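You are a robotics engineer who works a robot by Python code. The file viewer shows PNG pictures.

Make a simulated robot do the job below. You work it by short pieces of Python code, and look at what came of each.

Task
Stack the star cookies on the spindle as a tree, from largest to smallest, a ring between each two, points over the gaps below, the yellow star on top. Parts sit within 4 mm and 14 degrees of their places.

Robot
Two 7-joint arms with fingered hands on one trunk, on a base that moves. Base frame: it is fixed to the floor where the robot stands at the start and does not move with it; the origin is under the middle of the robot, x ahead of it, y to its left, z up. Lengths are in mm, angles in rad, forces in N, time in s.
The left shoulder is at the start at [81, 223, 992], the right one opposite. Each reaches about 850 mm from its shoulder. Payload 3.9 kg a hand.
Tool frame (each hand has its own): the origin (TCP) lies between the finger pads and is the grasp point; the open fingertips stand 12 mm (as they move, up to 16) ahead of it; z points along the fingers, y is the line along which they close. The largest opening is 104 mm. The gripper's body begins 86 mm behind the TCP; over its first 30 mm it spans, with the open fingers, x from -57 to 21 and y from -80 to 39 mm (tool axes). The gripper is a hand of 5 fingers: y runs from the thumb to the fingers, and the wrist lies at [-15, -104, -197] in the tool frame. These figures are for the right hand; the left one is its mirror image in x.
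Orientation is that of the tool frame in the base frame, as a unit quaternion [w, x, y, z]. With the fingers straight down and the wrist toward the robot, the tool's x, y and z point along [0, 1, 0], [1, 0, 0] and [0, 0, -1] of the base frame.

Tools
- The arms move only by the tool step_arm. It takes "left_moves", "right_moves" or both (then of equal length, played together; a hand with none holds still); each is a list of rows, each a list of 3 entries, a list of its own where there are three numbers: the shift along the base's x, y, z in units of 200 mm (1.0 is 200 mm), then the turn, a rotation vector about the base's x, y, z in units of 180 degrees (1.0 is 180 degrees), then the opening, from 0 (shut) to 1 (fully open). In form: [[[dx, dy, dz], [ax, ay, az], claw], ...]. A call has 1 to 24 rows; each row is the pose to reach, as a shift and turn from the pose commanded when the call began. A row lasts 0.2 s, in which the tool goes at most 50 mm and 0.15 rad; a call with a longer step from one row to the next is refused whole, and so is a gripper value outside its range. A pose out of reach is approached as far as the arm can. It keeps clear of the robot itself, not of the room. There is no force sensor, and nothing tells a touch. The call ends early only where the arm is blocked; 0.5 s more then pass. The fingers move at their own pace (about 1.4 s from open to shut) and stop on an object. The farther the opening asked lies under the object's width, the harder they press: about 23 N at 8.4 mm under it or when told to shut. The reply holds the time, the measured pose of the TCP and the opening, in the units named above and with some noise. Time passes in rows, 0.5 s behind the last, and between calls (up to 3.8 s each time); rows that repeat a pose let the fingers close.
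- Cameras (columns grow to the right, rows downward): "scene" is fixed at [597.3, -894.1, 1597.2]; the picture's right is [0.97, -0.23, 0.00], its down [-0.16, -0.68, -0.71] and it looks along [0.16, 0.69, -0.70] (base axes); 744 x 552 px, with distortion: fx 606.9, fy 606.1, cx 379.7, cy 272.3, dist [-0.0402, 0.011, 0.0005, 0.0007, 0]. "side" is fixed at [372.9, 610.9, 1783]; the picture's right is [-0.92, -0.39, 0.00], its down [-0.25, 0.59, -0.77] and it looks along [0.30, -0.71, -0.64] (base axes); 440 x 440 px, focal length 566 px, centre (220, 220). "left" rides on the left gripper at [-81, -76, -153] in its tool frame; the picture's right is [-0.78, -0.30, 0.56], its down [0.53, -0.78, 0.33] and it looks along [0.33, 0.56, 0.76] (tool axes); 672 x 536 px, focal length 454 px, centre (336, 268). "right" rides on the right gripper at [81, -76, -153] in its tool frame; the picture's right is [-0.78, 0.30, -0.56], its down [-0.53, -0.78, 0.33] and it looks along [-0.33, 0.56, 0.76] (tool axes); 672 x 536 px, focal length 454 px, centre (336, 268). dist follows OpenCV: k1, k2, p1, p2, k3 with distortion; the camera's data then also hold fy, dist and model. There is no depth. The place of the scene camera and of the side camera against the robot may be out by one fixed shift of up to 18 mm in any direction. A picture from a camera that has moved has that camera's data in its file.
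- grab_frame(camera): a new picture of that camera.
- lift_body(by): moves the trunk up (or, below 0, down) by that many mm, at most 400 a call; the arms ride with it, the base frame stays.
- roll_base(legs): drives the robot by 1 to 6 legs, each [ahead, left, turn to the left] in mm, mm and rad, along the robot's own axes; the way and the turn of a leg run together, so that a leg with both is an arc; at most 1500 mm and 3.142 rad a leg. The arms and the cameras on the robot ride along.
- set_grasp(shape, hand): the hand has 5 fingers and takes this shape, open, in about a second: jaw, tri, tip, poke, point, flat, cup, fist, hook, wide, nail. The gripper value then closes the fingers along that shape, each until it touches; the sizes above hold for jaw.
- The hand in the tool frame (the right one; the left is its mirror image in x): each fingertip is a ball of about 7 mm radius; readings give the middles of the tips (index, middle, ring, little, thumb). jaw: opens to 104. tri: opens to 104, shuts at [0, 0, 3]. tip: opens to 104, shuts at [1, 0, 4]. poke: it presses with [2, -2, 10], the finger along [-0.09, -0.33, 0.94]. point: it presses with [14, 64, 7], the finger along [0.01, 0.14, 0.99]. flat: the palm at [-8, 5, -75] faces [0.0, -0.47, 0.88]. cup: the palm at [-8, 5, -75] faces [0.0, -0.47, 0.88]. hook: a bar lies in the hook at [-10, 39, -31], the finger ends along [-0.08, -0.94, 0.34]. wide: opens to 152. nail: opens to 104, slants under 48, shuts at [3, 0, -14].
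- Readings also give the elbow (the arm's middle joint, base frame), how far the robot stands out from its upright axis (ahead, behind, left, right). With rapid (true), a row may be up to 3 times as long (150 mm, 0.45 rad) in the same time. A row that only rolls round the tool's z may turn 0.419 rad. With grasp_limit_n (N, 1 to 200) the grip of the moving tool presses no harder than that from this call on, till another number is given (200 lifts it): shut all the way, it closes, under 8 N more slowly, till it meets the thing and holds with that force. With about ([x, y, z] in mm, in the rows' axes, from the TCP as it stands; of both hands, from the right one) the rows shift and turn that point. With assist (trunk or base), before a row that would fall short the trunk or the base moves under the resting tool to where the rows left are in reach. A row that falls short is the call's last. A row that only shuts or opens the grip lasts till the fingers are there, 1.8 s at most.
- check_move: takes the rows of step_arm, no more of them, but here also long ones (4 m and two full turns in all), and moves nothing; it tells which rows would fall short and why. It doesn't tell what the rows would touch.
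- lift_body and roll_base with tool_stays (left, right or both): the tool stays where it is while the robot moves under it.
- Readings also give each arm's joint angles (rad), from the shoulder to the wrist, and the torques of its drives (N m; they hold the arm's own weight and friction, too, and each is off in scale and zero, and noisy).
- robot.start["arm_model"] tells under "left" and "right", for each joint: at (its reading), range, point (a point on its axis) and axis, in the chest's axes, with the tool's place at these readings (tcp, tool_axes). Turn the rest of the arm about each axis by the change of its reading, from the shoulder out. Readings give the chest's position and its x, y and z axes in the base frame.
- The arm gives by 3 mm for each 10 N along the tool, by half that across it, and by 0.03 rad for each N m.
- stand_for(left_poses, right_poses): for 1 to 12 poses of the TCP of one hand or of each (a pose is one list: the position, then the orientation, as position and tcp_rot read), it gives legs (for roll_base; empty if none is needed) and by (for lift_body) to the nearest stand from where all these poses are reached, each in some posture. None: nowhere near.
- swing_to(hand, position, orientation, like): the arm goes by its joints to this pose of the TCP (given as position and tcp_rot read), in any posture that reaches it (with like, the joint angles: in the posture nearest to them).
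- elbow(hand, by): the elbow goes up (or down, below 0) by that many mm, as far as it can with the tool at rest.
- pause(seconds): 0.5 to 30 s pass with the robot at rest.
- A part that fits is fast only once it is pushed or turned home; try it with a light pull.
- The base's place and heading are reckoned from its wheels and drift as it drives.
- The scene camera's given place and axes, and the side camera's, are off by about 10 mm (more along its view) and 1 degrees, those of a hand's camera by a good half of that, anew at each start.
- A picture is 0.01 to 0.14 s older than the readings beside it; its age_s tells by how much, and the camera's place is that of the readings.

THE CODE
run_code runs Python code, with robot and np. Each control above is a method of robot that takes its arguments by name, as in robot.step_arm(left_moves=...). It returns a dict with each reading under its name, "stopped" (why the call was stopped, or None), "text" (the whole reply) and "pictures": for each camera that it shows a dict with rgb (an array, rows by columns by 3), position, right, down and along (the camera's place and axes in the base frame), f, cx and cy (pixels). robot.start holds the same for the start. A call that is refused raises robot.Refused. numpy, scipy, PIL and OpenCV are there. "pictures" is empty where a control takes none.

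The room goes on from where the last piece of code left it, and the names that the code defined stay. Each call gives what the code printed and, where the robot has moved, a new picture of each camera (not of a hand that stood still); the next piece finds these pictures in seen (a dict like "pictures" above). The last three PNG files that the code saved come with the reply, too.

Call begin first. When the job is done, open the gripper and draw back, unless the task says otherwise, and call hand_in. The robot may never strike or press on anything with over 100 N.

Request:
begin()

```text
The code runs in /workdir/runs/start0.
time_s: 0.0
left_position: [604.9, 115.1, 1107.0]
left_tcp_rot: [-0.001, 0.707, 0.707, 0.0]
left_width: 103.4
left_shape: jaw
left_fingertips: [[-6.5, 58.1, 2.6], [10.5, 59.0, 3.9], [28.0, 59.2, -0.4], [43.1, 57.2, -19.0], [0.9, -59.0, 2.0]]
left_joint angles: [2.044, 0.274, -0.789, 1.283, 0.93, -2.012, 0.695]
left_joint torques: [15.56, 0.82, 4.61, 1.58, -0.49, 0.6, 0.07]
left_elbow: [387.5, 299.2, 1076.2]
right_position: [391.5, -303.5, 1139.8]
right_tcp_rot: [-0.001, 0.707, 0.707, -0.001]
right_width: 103.6
right_shape: jaw
right_fingertips: [[5.8, 57.5, 2.9], [-12.3, 58.5, 4.6], [-28.2, 58.9, -0.1], [-42.9, 57.2, -19.7], [-0.1, -59.0, 2.1]]
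right_joint angles: [0.419, 2.244, 0.613, 1.843, 2.147, -1.442, 0.595]
right_joint torques: [4.39, 8.52, 4.48, -5.28, -0.44, 0.65, -0.01]
right_elbow: [61.7, -471.9, 1207.2]
trunk travel left (down, up): [-125.0, 266.0]
robot x, y, heading: [0.0, 0.9, -0.001]
stands out: [680.0, 439.0, 376.0, 554.0]
chest position: [44.4, -1.1, 1002.6]
chest axes: [[0.9681, 0.0003, -0.2506], [0.0, 1.0, 0.001], [0.2506, -0.001, 0.9681]]
at 0 s; pictures: scene, right, left, side
```

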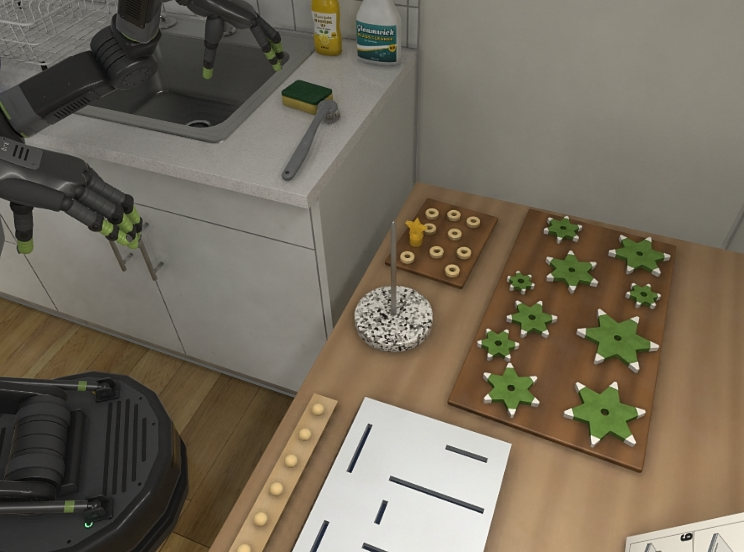

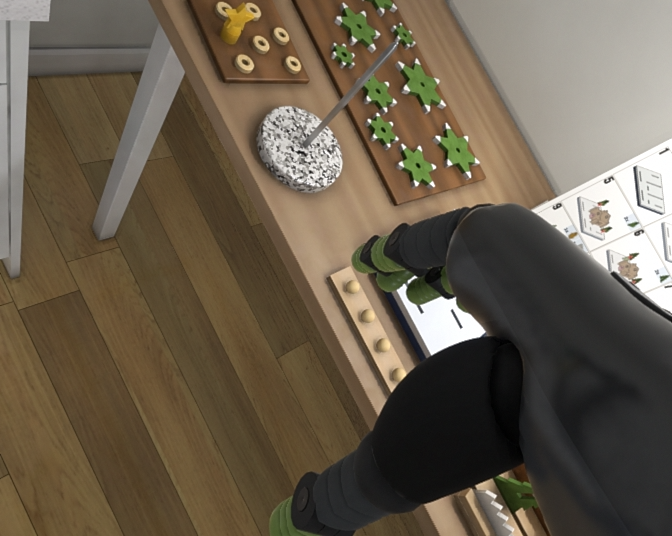

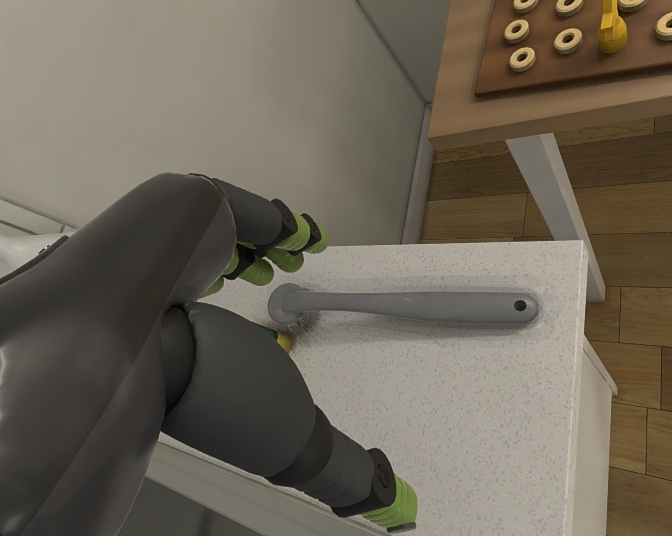

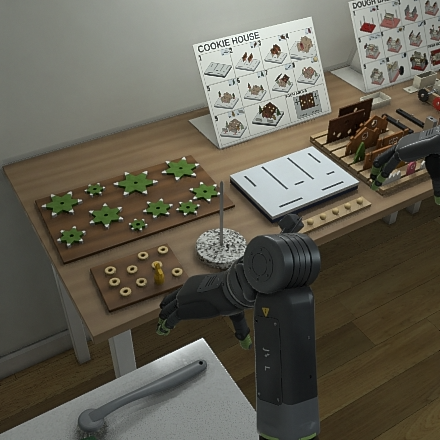

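```python
import numpy as np, cv2, json, os
from PIL import Image
s=robot.start
print(s.keys())
for k,v in s['pictures'].items():
    print(k,{kk:(vv if kk!='rgb' else vv.shape) for kk,vv in v.items()})
print(s['arm_model'])
print(os.getcwd(), os.listdir('.'))
def crop(img,x0,y0,x1,y1,sc,name):
    c=img[y0:y1,x0:x1]
    c=cv2.resize(c,None,fx=sc,fy=sc,interpolation=cv2.INTER_CUBIC)
    Image.fromarray(c).save(name)
crop(s['pictures']['scene']['rgb'],330,170,700,490,3,'a.png')
crop(s['pictures']['side']['rgb'],20,130,280,320,4,'b.png')
crop(s['pictures']['right']['rgb'],180,0,500,220,3,'c.png')
```

```text
dict_keys(['stopped', 'text', 'time_s', 'left_position', 'left_tcp_rot', 'left_width', 'left_shape', 'left_fingertips', 'left_joint angles', 'left_joint torques', 'left_elbow', 'right_position', 'right_tcp_rot', 'right_width', 'right_shape', 'right_fingertips', 'right_joint angles', 'right_joint torques', 'right_elbow', 'trunk travel left (down, up)', 'robot x, y, heading', 'stands out', 'chest position', 'chest axes', 'pictures', 'arm_model'])
scene {'position': array([ 597.3, -894.1, 1597.2]), 'right': array([ 0.9737, -0.2279,  0.    ]), 'down': array([-0.1596, -0.682 , -0.7137]), 'along': array([ 0.1626,  0.6949, -0.7004]), 'f': 606.9, 'cx': 379.7, 'cy': 272.3, 'fy': 606.1, 'dist': array([-0.0402,  0.011 ,  0.0005,  0.0007,  0.    ]), 'model': 'radial', 'age_s': 0.06, 'rgb': (552, 744, 3)}
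right {'position': array([ 315.1, -222.3, 1292.3]), 'right': array([ 0.2981, -0.7766,  0.5552]), 'down': array([-0.7767, -0.5354, -0.332 ]), 'along': array([ 0.555 , -0.3322, -0.7626]), 'f': 453.8, 'cx': 336.0, 'cy': 268.0, 'age_s': 0.014, 'rgb': (536, 672, 3)}
left {'position': array([ 528.2,   33.9, 1259.8]), 'right': array([-0.2976, -0.7762, -0.5559]), 'down': array([-0.777 ,  0.5352, -0.3313]), 'along': array([ 0.5546,  0.3334, -0.7624]), 'f': 453.8, 'cx': 336.0, 'cy': 268.0, 'age_s': 0.038, 'rgb': (536, 672, 3)}
side {'position': array([ 372.9,  610.9, 1783. ]), 'right': array([-0.9217, -0.3879,  0.    ]), 'down': array([-0.2491,  0.5918, -0.7666]), 'along': array([ 0.2974, -0.7066, -0.6421]), 'f': 565.9, 'cx': 220.0, 'cy': 220.0, 'age_s': 0.045, 'rgb': (440, 440, 3)}
{'left': {'at': [2.04396, 0.27332, -0.78906, 1.28229, 0.93078, -2.01236, 0.69464], 'range': [[-1.15192, 2.96706], [-0.40143, 2.56563], [-2.56563, 2.56563], [0.03491, 2.51327], [-2.86234, 2.86234], [-2.00713, 2.00713], [-3.00197, 3.00197]], 'point': [[38.0, 154.6, 0.1], [38.0, 224.1, 0.0], [122.2, 250.6, 43.3], [315.5, 298.9, 158.5], [342.3, 252.1, 241.3], [362.4, 133.3, 408.0], [405.5, 133.3, 373.7]], 'axis': [[-0.0003, -1.0, 0.001], [-0.4574, 0.001, 0.8893], [-0.8563, -0.2702, -0.4401], [0.4935, -0.679, -0.5435], [-0.0979, 0.5775, -0.8105], [-0.3985, -0.769, -0.4999], [-0.7826, 0.0009, 0.6225]], 'slides': [False, False, False, False, False, False, False], 'tcp': [512.9, 118.1, 243.2], 'tool_axes': [[0.0, 1.0, -0.0015], [0.9681, 0.0004, 0.2504], [0.2504, -0.0014, -0.9681]]}, 'right': {'at': [0.41905, 2.24432, 0.61226, 1.84342, 2.14658, -1.44217, 0.59428], 'range': [[-1.15192, 2.96706], [-0.40143, 2.56563], [-2.56563, 2.56563], [0.03491, 2.51327], [-2.86234, 2.86234], [-2.00713, 2.00713], [-3.00197, 3.00197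]], 'point': [[37.9, -152.5, 0.4], [37.9, -222.0, 0.5], [12.8, -298.8, 56.5], [-34.4, -470.7, 202.1], [22.9, -430.0, 271.6], [148.6, -315.6, 387.4], [191.6, -315.6, 353.2]], 'axis': [[-0.0003, -1.0, 0.001], [-0.9127, -0.0002, -0.4087], [-0.2551, -0.781, 0.5701], [-0.7859, 0.511, 0.3483], [0.6112, 0.5562, 0.5631], [0.3491, -0.828, 0.4389], [0.7828, 0.0002, -0.6223]], 'slides': [False, False, False, False, False, False, False], 'tcp': [299.1, -300.6, 222.6], 'tool_axes': [[-0.0008, 1.0, -0.0007], [0.9681, 0.0009, 0.2507], [0.2507, -0.0004, -0.9681]]}}
/workdir/runs/start0 ['now.json', '.link', '.new', '.mark', '.shown', 'printed.txt', 'pics']
at 0 s; pictures: a.png, b.png, c.png
```

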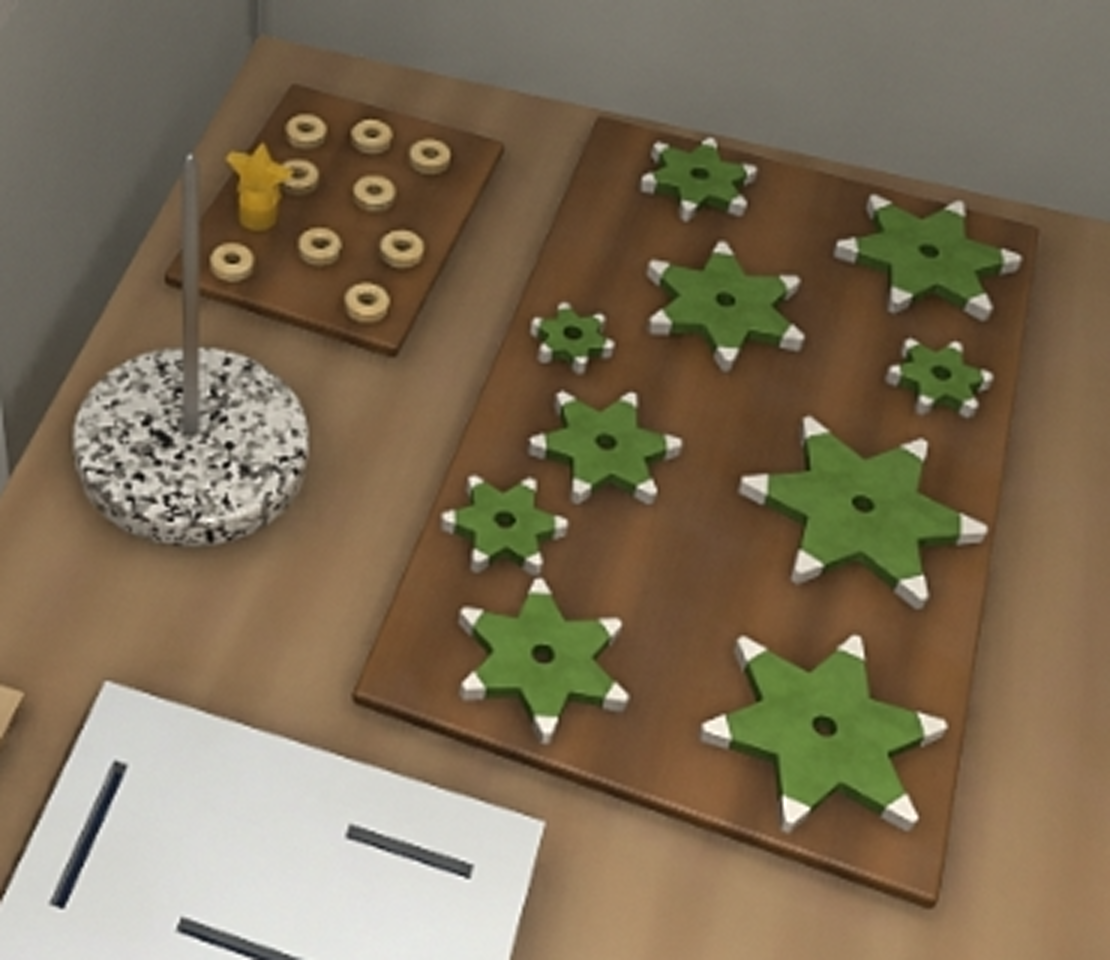

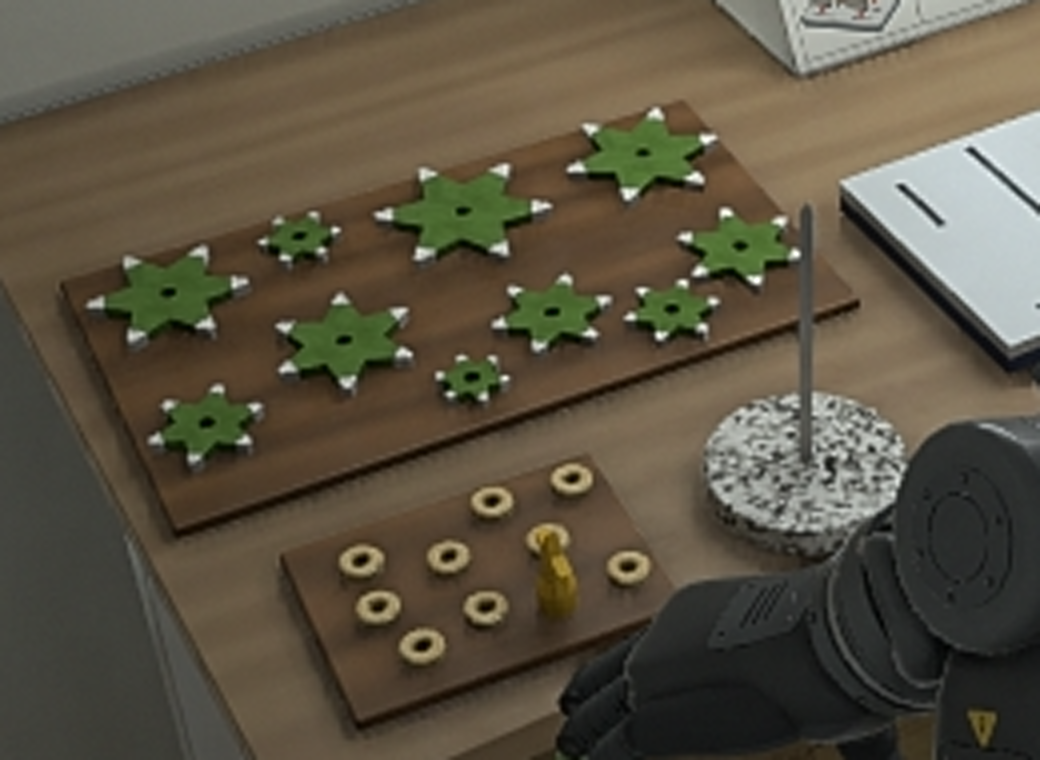

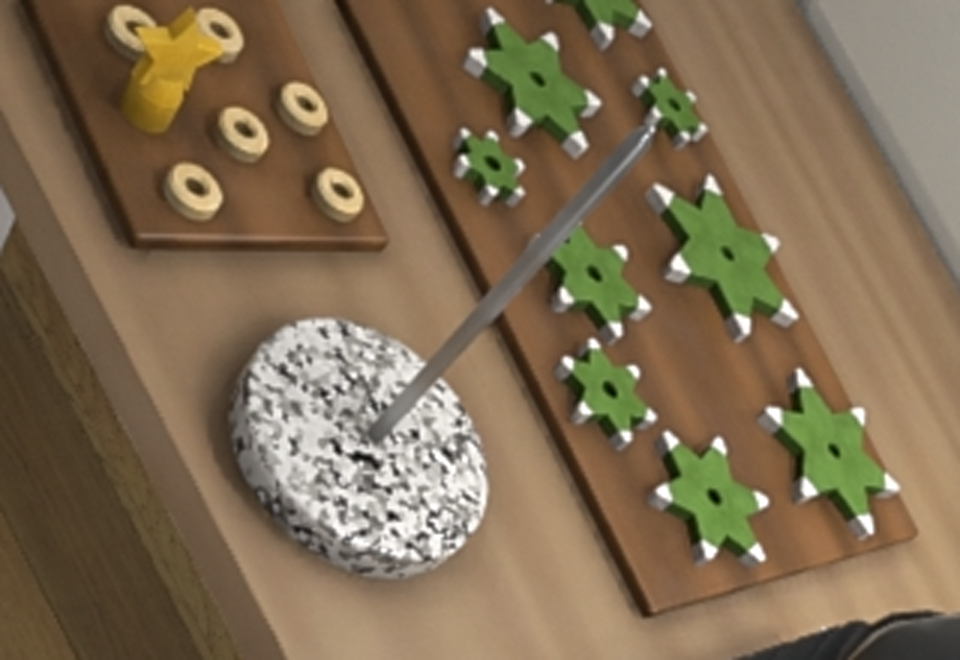

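```python
from scipy.spatial.transform import Rotation as Rot
from scipy.optimize import least_squares
np.set_printoptions(precision=2,suppress=True,linewidth=160)
def camR(c): return np.array([c['right'],c['down'],c['along']],float)
def Kd(c):
    K=np.array([[c['f'],0,c['cx']],[0,c.get('fy',c['f']),c['cy']],[0,0,1.]])
    d=np.array(c.get('dist',np.zeros(5)),float)
    return K,d
def proj(c,P):
    P=np.atleast_2d(np.array(P,float))
    X=(P-c['position'])@camR(c).T
    K,d=Kd(c)
    uv,_=cv2.projectPoints(X.reshape(-1,1,3),np.zeros(3),np.zeros(3),K,d)
    return uv.reshape(-1,2)
def ray(c,uv):
    K,d=Kd(c)
    n=cv2.undistortPoints(np.array(uv,float).reshape(-1,1,2),K,d).reshape(-1,2)
    v=np.c_[n,np.ones(len(n))]@camR(c)
    return v/np.linalg.norm(v,axis=1,keepdims=True)
def onz(c,uv,z):
    v=ray(c,uv); t=(z-c['position'][2])/v[:,2]
    return c['position']+v*t[:,None]
def tri(obs):
    A=np.zeros((3,3));b=np.zeros(3)
    for c,uv in obs:
        v=ray(c,uv)[0];M=np.eye(3)-np.outer(v,v);A+=M;b+=M@c['position']
    P=np.linalg.solve(A,b)
    return P,[proj(c,P)[0]-np.array(uv) for c,uv in obs]
P0=s['pictures']
sc=lambda x,y:(330+(x+.5)/3-.5,170+(y+.5)/3-.5)
sd=lambda x,y:(20+(x+.5)/4-.5,130+(y+.5)/4-.5)
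rt=lambda x,y:(180+(x+.5)/3-.5,0+(y+.5)/3-.5)
pts={'tip':[(190,156),(807,205),(657,113)],
'foot':[(191,430),(806,459),(376,437)],
'A':[(863,503),(463,211),(727,254)],
'B':[(825,726),(643,153),(835,451)],
'C':[(929,251),(168,293),None],
'D':[(543,654),(740,246),(714,496)],
'E':[(725,299),(344,340),(538,79)],
'F':[(606,442),(552,312),(594,273)],
'G':[(700,174),(207,423),None],
'H':[(506,519),(671,310),(610,390)],
'I':[(941,373),(299,236),(673,104)],
'J':[(572,332),(472,377),(492,163)],
'r1':[(232,259),(628,566),(196,187)],
'r2':[(367,300),(571,478),(339,190)],
'r3':[(402,246),(492,500),(304,105)],
}
for k,v in pts.items():
    obs=[(P0['scene'],sc(*v[0])),(P0['side'],sd(*v[1]))]
    P,e=tri(obs)
    out=f"{k} {P} {np.array(e).ravel()}"
    if v[2]:
        P,e=tri(obs+[(P0['right'],rt(*v[2]))]); out+=f" | {P} {np.array(e).ravel()}"
    print(out)
```

```text
tip [ 752.95 -289.1  1076.08] [-3.06  1.66 -1.93 -1.04] | [ 751.92 -292.34 1071.86] [-3.27  5.71 -0.89 -0.14  2.42 -8.46]
foot [ 754.94 -289.76  892.49] [-3.45  1.65 -2.31 -1.05] | [ 752.45 -294.45  887.3 ] [-4.32  6.37 -0.55 -0.37  0.68 -8.69]
A [1059.33 -421.98  900.75] [-5.71  3.57 -2.88 -2.32] | [1058.21 -425.95  890.06] [-7.02 10.29 -1.38  0.22  4.18 -9.31]
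B [ 980.97 -531.93  897.8 ] [-6.58  3.72 -2.96 -2.11] | [ 979.59 -534.65  888.8 ] [-8.27  9.3  -1.92  0.18  3.99 -6.99]
C [1183.92 -268.72  905.23] [-4.76  3.43 -2.83 -2.59]
D [ 876.53 -463.52  893.91] [-5.32  2.86 -2.76 -1.61] | [ 874.46 -465.95  886.91] [-6.81  7.48 -1.61  0.2   3.12 -6.74]
E [1058.31 -273.75  901.51] [-4.34  2.91 -2.7  -2.14] | [1057.28 -279.31  890.41] [ -4.87  10.11  -0.55   0.12   3.09 -11.88]
F [ 955.46 -351.76  897.13] [-4.61  2.77 -2.69 -1.83] | [ 953.64 -355.71  888.43] [-5.67  8.6  -1.06  0.14  3.11 -9.17]
G [1090.46 -174.62  903.  ] [-3.88  2.77 -2.74 -2.22]
H [ 888.82 -384.95  894.4 ] [-4.8   2.67 -2.75 -1.66] | [ 886.57 -388.67  887.04] [-5.99  8.   -1.19 -0.01  2.65 -8.32]
I [1141.89 -353.68  903.48] [-5.14  3.48 -2.75 -2.44] | [1141.57 -358.15  891.25] [ -6.16  10.79  -1.04   0.4    4.42 -10.72]
J [ 969.08 -275.11  898.7 ] [-4.    2.5  -2.57 -1.79] | [ 967.38 -280.32  889.09] [ -4.68   9.05  -0.52   0.13   2.64 -11.13]
r1 [ 810.19 -169.9   893.32] [-2.43  1.29 -1.87 -0.98] | [ 808.28 -176.39  885.97] [ -2.66   7.16   0.36  -0.32  -0.21 -11.77]
r2 [ 872.72 -220.94  894.48] [-3.    1.72 -2.13 -1.26] | [ 870.7  -226.08  886.29] [ -3.6    7.55  -0.1    0.17   1.67 -10.97]
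r3 [ 904.87 -185.52  896.4 ] [-2.95  1.78 -2.18 -1.37] | [ 903.11 -191.45  887.03] [ -3.33   8.25   0.12   0.18   1.51 -12.51]
at 0 s; pictures: none, as the robot has not moved
```

```python
S=P0['scene'];D=P0['side'];Rr=P0['right'];L=P0['left']
print('table corner',tri([(S,(417,183)),(D,(95,336)),(L,(429,138))]))
print('counter corner',tri([(S,(310,198)),(L,(584,241))]))
print('counter back',tri([(S,(416,50)),(D,(203,338))]))
for uv in [(417,183),(340,320),(210,550),(744,250)]: print('table',uv,onz(S,uv,872))
for uv in [(95,336),(3,168),(440,190),(300,243)]: print('side table',uv,onz(D,uv,872))
for uv in [(150,0),(330,315),(440,530)]: print('r table',uv,onz(Rr,uv,868))
for uv in [(105,238),(8,278),(20,275)]: print('r floor',uv,onz(Rr,uv,0))
for uv in [(300,395),(0,297),(186,470),(150,385)]: print('s floor',uv,onz(S,uv,0), onz(S,uv,250))
crop(S['rgb'],0,0,744,552,2,'a.png')
crop(D['rgb'],0,0,440,440,3,'b.png')
print(s['text'])
```

```text
table corner (array([886.54,  44.69, 876.66]), [array([-3.21,  2.73]), array([-1.56, -0.42]), array([-3.08, -3.74])])
counter corner (array([672.88,  -5.63, 919.68]), [array([-1.03,  0.61]), array([-2.3 , -2.05])])
counter back (array([ 753.67,   70.73, 1097.82]), [array([-75.34,  33.87]), array([-68.6 , -50.97])])
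table (417, 183) [[897.11  58.19 872.  ]]
table (340, 320) [[ 680.03 -265.2   872.  ]]
table (210, 550) [[ 465.93 -582.05  872.  ]]
table (744, 250) [[1415.69 -267.63  872.  ]]
side table (95, 336) [[885.75  41.43 872.  ]]
side table (3, 168) [[1446.55 -364.77  872.  ]]
side table (440, 190) [[ 300.63 -735.28  872.  ]]
side table (300, 243) [[ 585.31 -386.87  872.  ]]
r table (150, 0) [[791.45 -60.78 868.  ]]
r table (330, 315) [[ 563.36 -421.38  868.  ]]
r table (440, 530) [[ 404.83 -642.62  868.  ]]
r floor (105, 238) [[889.22 -97.89   0.  ]]
r floor (8, 278) [[670.86  17.49   0.  ]]
r floor (20, 275) [[690.63   1.96   0.  ]]
s floor (300, 395) [[601.11 214.32   0.  ]] [[600.52  40.82 250.  ]]
s floor (0, 297) [[-415.86  882.33    0.  ]] [[-257.28  604.28  250.  ]]
s floor (186, 470) [[249.97  35.25   0.  ]] [[ 304.33 -110.22  250.  ]]
s floor (150, 385) [[140.33 358.63   0.  ]] [[211.85 162.55 250.  ]]
time_s: 0.0
left_position: [604.9, 115.1, 1107.0]
left_tcp_rot: [-0.001, 0.707, 0.707, 0.0]
left_width: 103.4
left_shape: jaw
left_fingertips: [[-6.5, 58.1, 2.6], [10.5, 59.0, 3.9], [28.0, 59.2, -0.4], [43.1, 57.2, -19.0], [0.9, -59.0, 2.0]]
left_joint angles: [2.044, 0.274, -0.789, 1.283, 0.93, -2.012, 0.695]
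left_joint torques: [15.56, 0.82, 4.61, 1.58, -0.49, 0.6, 0.07]
left_elbow: [387.5, 299.2, 1076.2]
right_position: [391.5, -303.5, 1139.8]
right_tcp_rot: [-0.001, 0.707, 0.707, -0.001]
right_width: 103.6
right_shape: jaw
right_fingertips: [[5.8, 57.5, 2.9], [-12.3, 58.5, 4.6], [-28.2, 58.9, -0.1], [-42.9, 57.2, -19.7], [-0.1, -59.0, 2.1]]
right_joint angles: [0.419, 2.244, 0.613, 1.843, 2.147, -1.442, 0.595]
right_joint torques: [4.39, 8.52, 4.48, -5.28, -0.44, 0.65, -0.01]
right_elbow: [61.7, -471.9, 1207.2]
trunk travel left (down, up): [-125.0, 266.0]
robot x, y, heading: [0.0, 0.9, -0.001]
stands out: [680.0, 439.0, 376.0, 554.0]
chest position: [44.4, -1.1, 1002.6]
chest axes: [[0.9681, 0.0003, -0.2506], [0.0, 1.0, 0.001], [0.2506, -0.001, 0.9681]]
at 0 s; pictures: a.png, b.png
```

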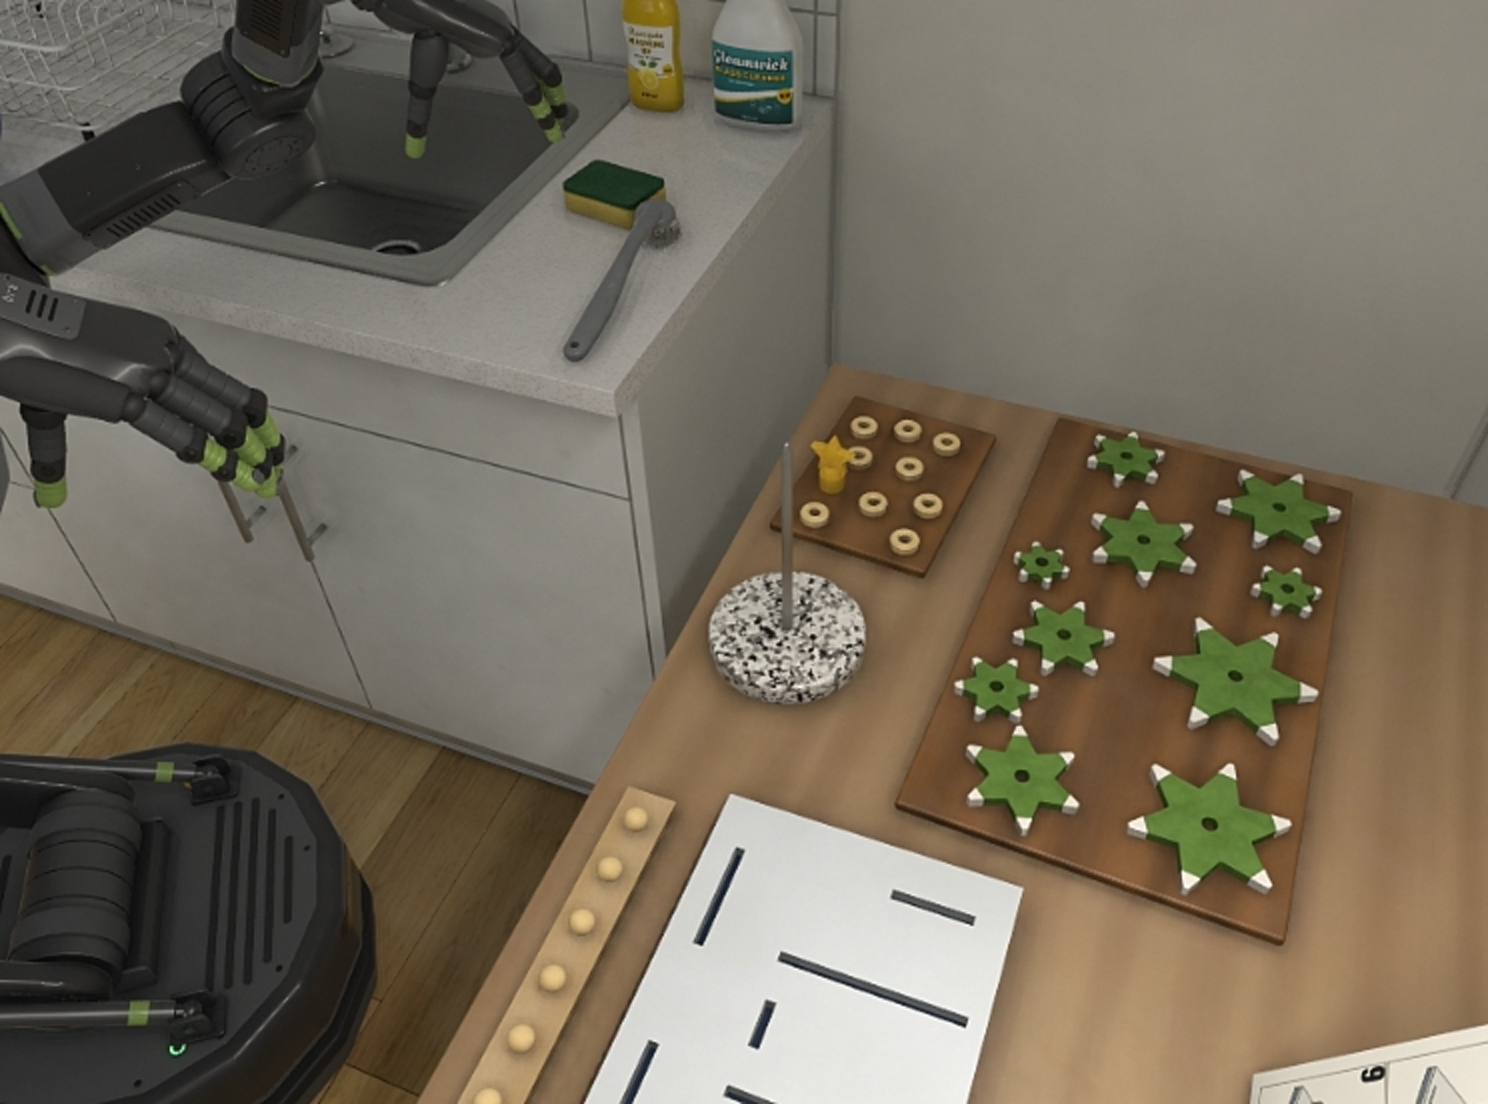

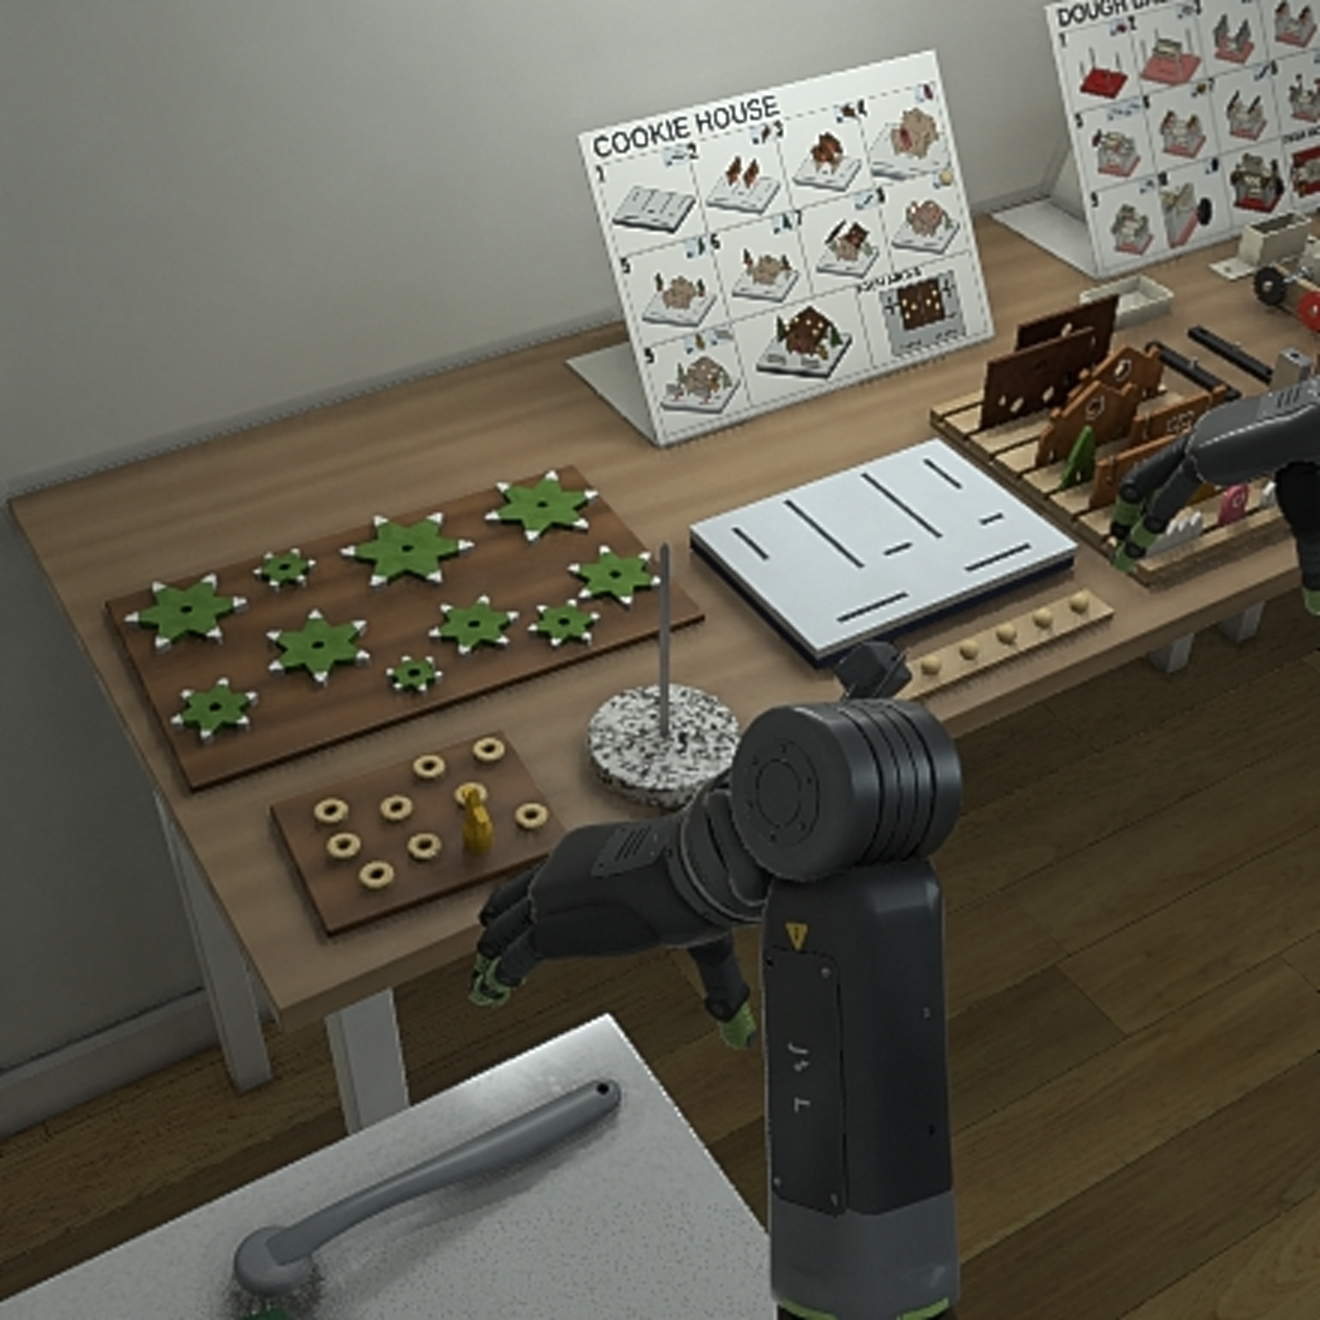

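```python
import time
r=robot.lift_body(by=180)
print(r['text'])
r=robot.roll_base(legs=[[0,0,-0.594]])
print(r['text'])
```

```text
time_s: 2.8
left_position: [605.2, 115.0, 1286.3]
left_tcp_rot: [-0.001, 0.707, 0.707, 0.001]
left_width: 103.4
left_shape: jaw
left_fingertips: [[-6.5, 58.1, 2.6], [10.5, 59.0, 3.9], [28.0, 59.2, -0.4], [43.1, 57.2, -19.0], [0.9, -59.0, 2.0]]
left_joint angles: [1.752, 0.119, -0.607, 1.014, 0.621, -1.915, 0.461]
left_joint torques: [17.51, 1.4, 3.36, 3.39, -0.35, 0.8, -0.02]
left_elbow: [339.2, 251.2, 1255.9]
right_position: [392.1, -303.8, 1319.2]
right_tcp_rot: [0.0, 0.707, 0.707, 0.002]
right_width: 103.6
right_shape: jaw
right_fingertips: [[5.8, 57.5, 2.9], [-12.3, 58.5, 4.6], [-28.2, 58.9, -0.1], [-42.9, 57.2, -19.7], [-0.1, -59.0, 2.1]]
right_joint angles: [0.031, 2.316, 0.583, 1.754, 2.121, -1.29, 0.548]
right_joint torques: [5.98, 8.67, 5.05, -5.47, -0.32, 0.59, -0.07]
right_elbow: [34.3, -455.8, 1421.4]
trunk travel left (down, up): [-305.0, 86.0]
robot x, y, heading: [0.0, 0.9, -0.001]
stands out: [680.0, 365.0, 324.0, 538.0]
chest position: [-20.4, -1.0, 1190.2]
chest axes: [[0.9995, 0.0001, -0.0303], [0.0, 1.0, 0.0012], [0.0303, -0.0012, 0.9995]]
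time_s: 5.0
left_position: [568.9, -232.0, 1287.2]
left_tcp_rot: [0.001, 0.88, 0.475, 0.0]
left_width: 103.4
left_shape: jaw
left_fingertips: [[-6.5, 58.1, 2.6], [10.5, 59.0, 3.9], [28.0, 59.2, -0.4], [43.1, 57.2, -19.0], [0.9, -59.0, 2.0]]
left_joint angles: [1.754, 0.12, -0.607, 1.014, 0.623, -1.915, 0.459]
left_joint torques: [16.78, 0.51, 3.06, 3.43, -0.4, 0.74, 0.08]
left_elbow: [422.5, 24.5, 1254.1]
right_position: [162.2, -467.4, 1319.3]
right_tcp_rot: [0.0, 0.879, 0.477, 0.001]
right_width: 103.6
right_shape: jaw
right_fingertips: [[5.8, 57.5, 2.9], [-12.3, 58.5, 4.6], [-28.2, 58.9, -0.1], [-42.9, 57.2, -19.7], [-0.1, -59.0, 2.1]]
right_joint angles: [0.03, 2.32, 0.585, 1.751, 2.122, -1.292, 0.546]
right_joint torques: [6.41, 7.94, 4.66, -5.65, -0.44, 0.58, -0.06]
right_elbow: [-218.1, -398.9, 1418.9]
trunk travel left (down, up): [-304.0, 87.0]
robot x, y, heading: [-1.1, 2.4, -0.578]
stands out: [680.0, 365.0, 325.0, 537.0]
chest position: [-17.9, 10.1, 1190.0]
chest axes: [[0.8366, -0.547, -0.0301], [0.5473, 0.837, 0.0009], [0.0247, -0.0173, 0.9995]]
at 5 s; pictures: scene, right, left, side
```

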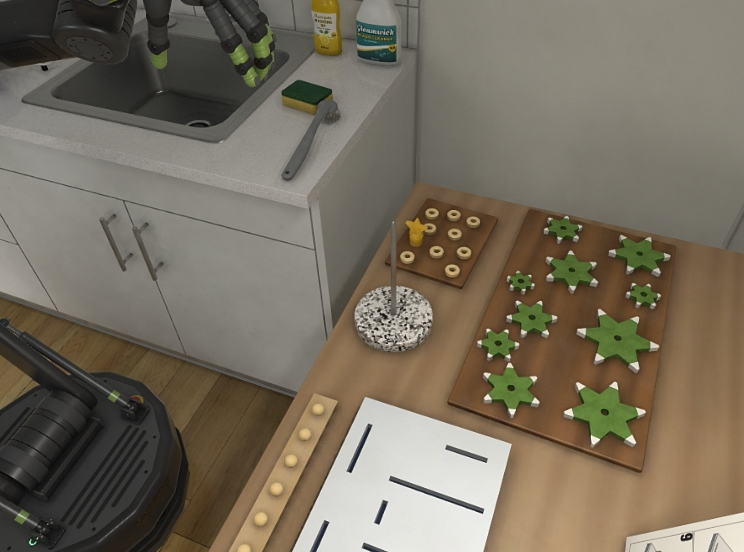

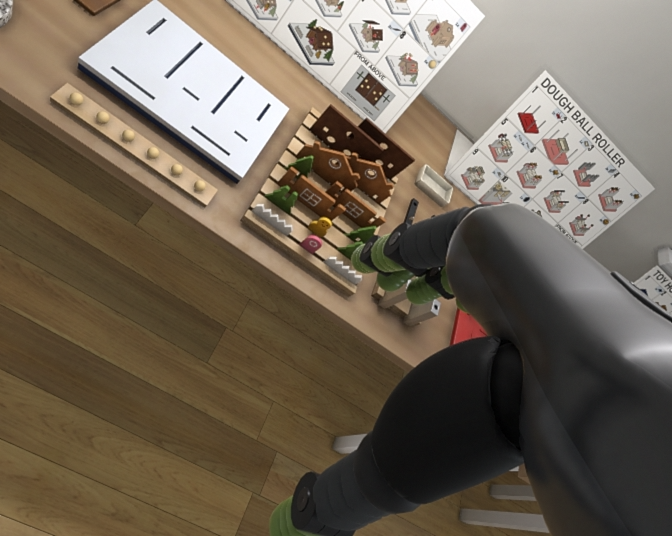

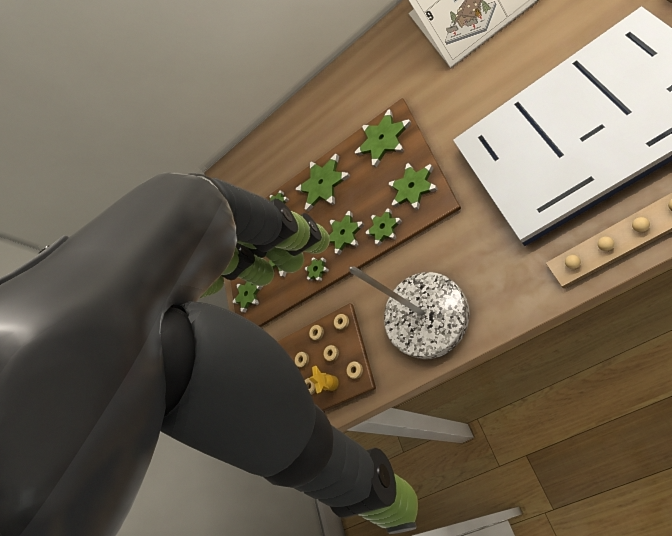

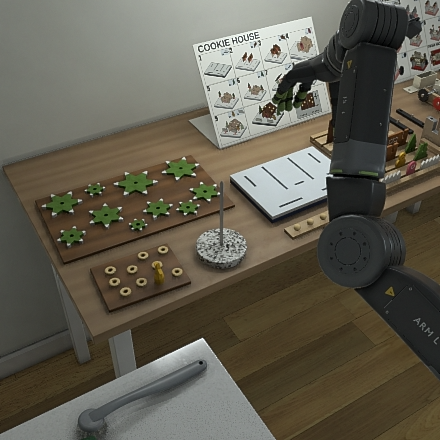

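```python
def hold(hand,g,n=1,**kw):
    return robot.step_arm(**{hand+'_moves':[[[0,0,0],[0,0,0],g]]*n},**kw)
ims=[]
for shape in ['tip','nail','tri']:
    r=robot.set_grasp(shape=shape,hand='left')
    print(shape,r['left_width'],r['left_fingertips'],r['left_position'])
    row=[]
    for g in [0.7,0.5,0.4,0.3,0.2,0.0]:
        r=hold('left',g)
        print('  ',g,r['left_width'],r['left_fingertips'],r['time_s'])
        if g in(0.7,0.3,0.2): row.append(r['pictures']['left']['rgb'])
    ims.append(np.hstack(row))
Image.fromarray(np.vstack(ims)).save('a.png')
print(r['pictures'].keys())
```

```text
tip 97.6 [[0.0, 58.4, 2.5], [7.9, -4.3, -42.9], [25.0, -6.7, -52.5], [36.7, -8.6, -56.8], [0.9, -59.0, 2.0]] [569.2, -233.8, 1287.0]
   0.7 74.2 [[-0.3, 43.3, 3.7], [8.6, -4.3, -47.3], [24.5, -6.5, -55.2], [36.0, -7.2, -62.1], [0.4, -43.6, 3.1]] 8.4
Traceback (most recent call last):
  File "code5", line 12, in <module>
    if g in(0.7,0.3,0.2): row.append(r['pictures']['left']['rgb'])
                                     ~~~~~~~~~~~~~^^^^^^^^
KeyError: 'left'
at 8 s; pictures: scene, left, side
```

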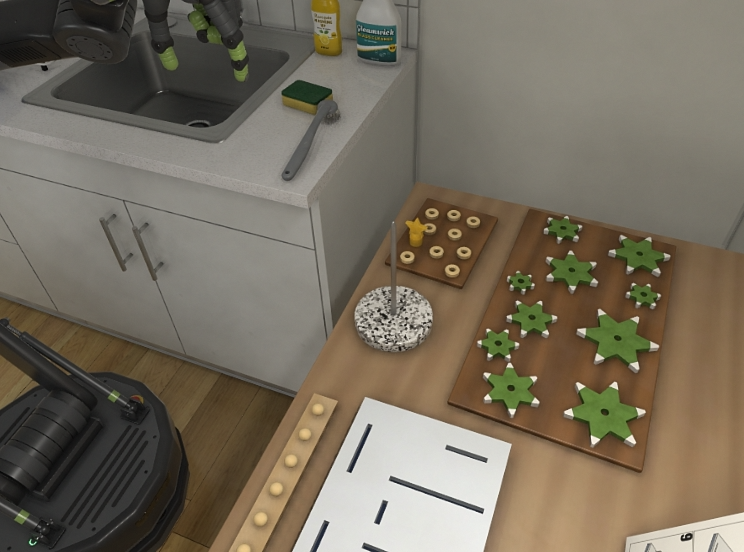

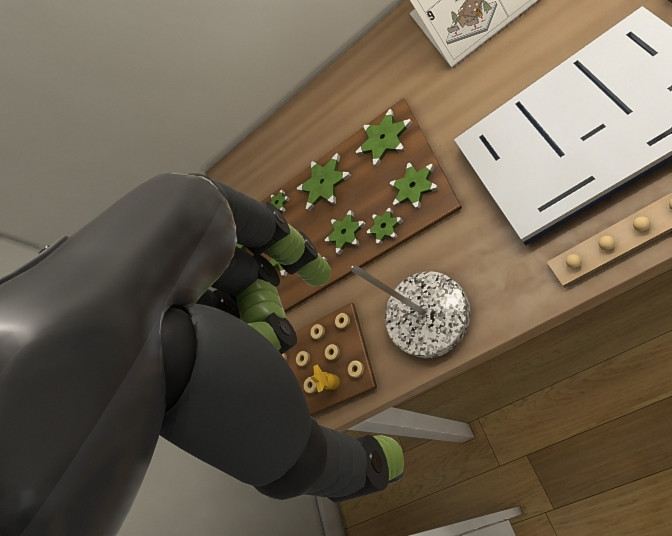

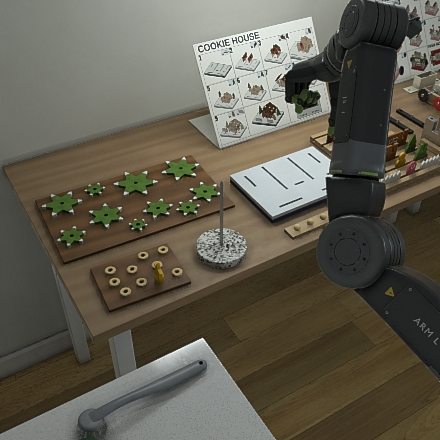

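```python
ims=[];FT={}
for shape in ['tip','nail','tri']:
    r=robot.set_grasp(shape=shape,hand='left')
    print(shape,r['left_width'],r['left_fingertips'],r['left_position'])
    row=[]
    for g in [0.7,0.5,0.4,0.3,0.2,0.1]:
        r=hold('left',g)
        FT[shape,g]=(r['left_width'],r['left_fingertips'])
        print('  ',g,r['left_width'],r['left_fingertips'],r['time_s'])
        if g in(0.5,0.3,0.2):
            f=robot.grab_frame(camera='left')
            row.append(f['pictures']['left']['rgb'][150:,150:560])
    ims.append(np.hstack(row))
Image.fromarray(np.vstack(ims)).save('a.png')
print(f.keys(), f['text'])
```

```text
tip 97.8 [[-0.2, 58.1, 1.6], [8.6, -4.3, -47.3], [24.5, -6.5, -55.2], [36.0, -7.2, -62.1], [-0.5, -59.2, 1.8]] [569.3, -231.1, 1288.3]
   0.7 70.9 [[0.6, 44.8, 4.4], [8.6, -4.3, -47.3], [24.5, -6.5, -55.2], [36.0, -7.2, -62.1], [-0.8, -43.8, 2.8]] 10.4
   0.5 49.9 [[-0.5, 31.7, 3.7], [8.6, -4.3, -47.3], [24.5, -6.5, -55.2], [36.0, -7.2, -62.1], [0.3, -32.9, 3.5]] 11.7
   0.4 42.2 [[0.0, 28.6, 4.5], [8.6, -4.3, -47.3], [24.5, -6.5, -55.2], [36.0, -7.2, -62.1], [-0.1, -29.2, 3.0]] 12.5
   0.3 31.5 [[-0.1, 22.1, 4.5], [8.6, -4.3, -47.3], [24.5, -6.5, -55.2], [36.8, -8.5, -62.7], [0.3, -22.6, 2.4]] 13.5
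   0.2 18.0 [[-0.4, 17.9, 5.3], [8.6, -4.3, -47.3], [24.5, -6.5, -55.2], [35.9, -7.7, -61.8], [0.3, -18.9, 2.9]] 14.6
   0.1 11.5 [[-1.3, 8.5, 3.6], [8.6, -4.3, -47.3], [24.4, -6.8, -55.5], [36.7, -8.7, -62.9], [-1.1, -10.5, 2.1]] 15.5
nail 98.2 [[-0.1, 57.3, 2.5], [8.6, -4.3, -47.3], [24.4, -6.8, -55.5], [35.8, -7.6, -62.3], [0.6, -58.2, 1.7]] [569.3, -231.1, 1288.4]
   0.7 71.3 [[1.1, 43.1, 3.1], [8.6, -4.3, -47.3], [25.1, -7.0, -54.7], [35.8, -7.6, -62.3], [-0.1, -44.3, 3.0]] 17.5
   0.5 53.2 [[-0.5, 31.6, -9.9], [8.6, -4.3, -47.3], [25.1, -7.0, -54.7], [35.8, -7.6, -62.3], [0.0, -31.8, -9.4]] 18.8
   0.4 42.0 [[-0.7, 28.3, -14.1], [8.6, -4.3, -47.3], [25.1, -7.0, -54.7], [35.8, -8.0, -60.9], [-1.3, -28.1, -14.2]] 19.7
   0.3 30.0 [[-1.3, 22.7, -12.8], [8.6, -4.3, -47.3], [24.9, -7.1, -56.1], [35.8, -8.6, -61.7], [-1.1, -22.8, -14.5]] 21.0
   0.2 20.8 [[-2.2, 16.9, -14.2], [9.4, -4.3, -47.7], [24.9, -7.1, -56.1], [38.1, -8.2, -61.9], [-2.8, -17.3, -14.5]] 22.2
   0.1 11.7 [[-4.1, 12.1, -14.9], [8.5, -3.7, -47.1], [24.7, -7.2, -55.1], [35.9, -7.7, -62.1], [-2.8, -13.7, -14.3]] 23.3
tri 96.3 [[-8.0, 54.8, 3.7], [9.1, 53.3, 4.8], [24.7, -7.2, -55.1], [35.9, -7.7, -62.1], [-1.5, -58.6, 1.8]] [569.4, -231.1, 1288.3]
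   0.7 72.9 [[-9.4, 43.6, 4.5], [9.1, 43.0, 3.9], [24.7, -7.2, -55.1], [36.4, -8.0, -61.8], [0.1, -43.4, 4.0]] 25.7
   0.5 52.4 [[-8.6, 32.4, 3.7], [9.3, 33.7, 4.3], [24.7, -7.2, -55.1], [36.4, -8.0, -61.8], [0.4, -34.1, 3.1]] 27.0
   0.4 41.0 [[-8.9, 27.4, 3.9], [9.1, 25.9, 4.1], [24.7, -7.2, -55.1], [36.1, -8.0, -61.5], [-0.5, -28.5, 3.6]] 28.3
   0.3 29.1 [[-7.7, 22.1, 5.1], [9.1, 22.4, 3.4], [24.7, -7.2, -55.1], [36.1, -8.0, -61.5], [0.2, -22.3, 2.4]] 29.4
   0.2 20.8 [[-7.5, 14.7, 2.8], [8.5, 14.7, 4.1], [24.8, -7.0, -56.3], [36.0, -7.6, -62.9], [-0.4, -12.9, 0.9]] 30.5
   0.1 10.7 [[-8.3, 7.3, 2.1], [9.9, 6.9, -0.1], [25.5, -6.5, -57.5], [36.1, -8.0, -63.9], [-1.5, -1.9, -0.8]] 31.4
dict_keys(['stopped', 'text', 'taken', 'pictures']) taken
at 31 s; pictures: scene, left, side, a.png
```

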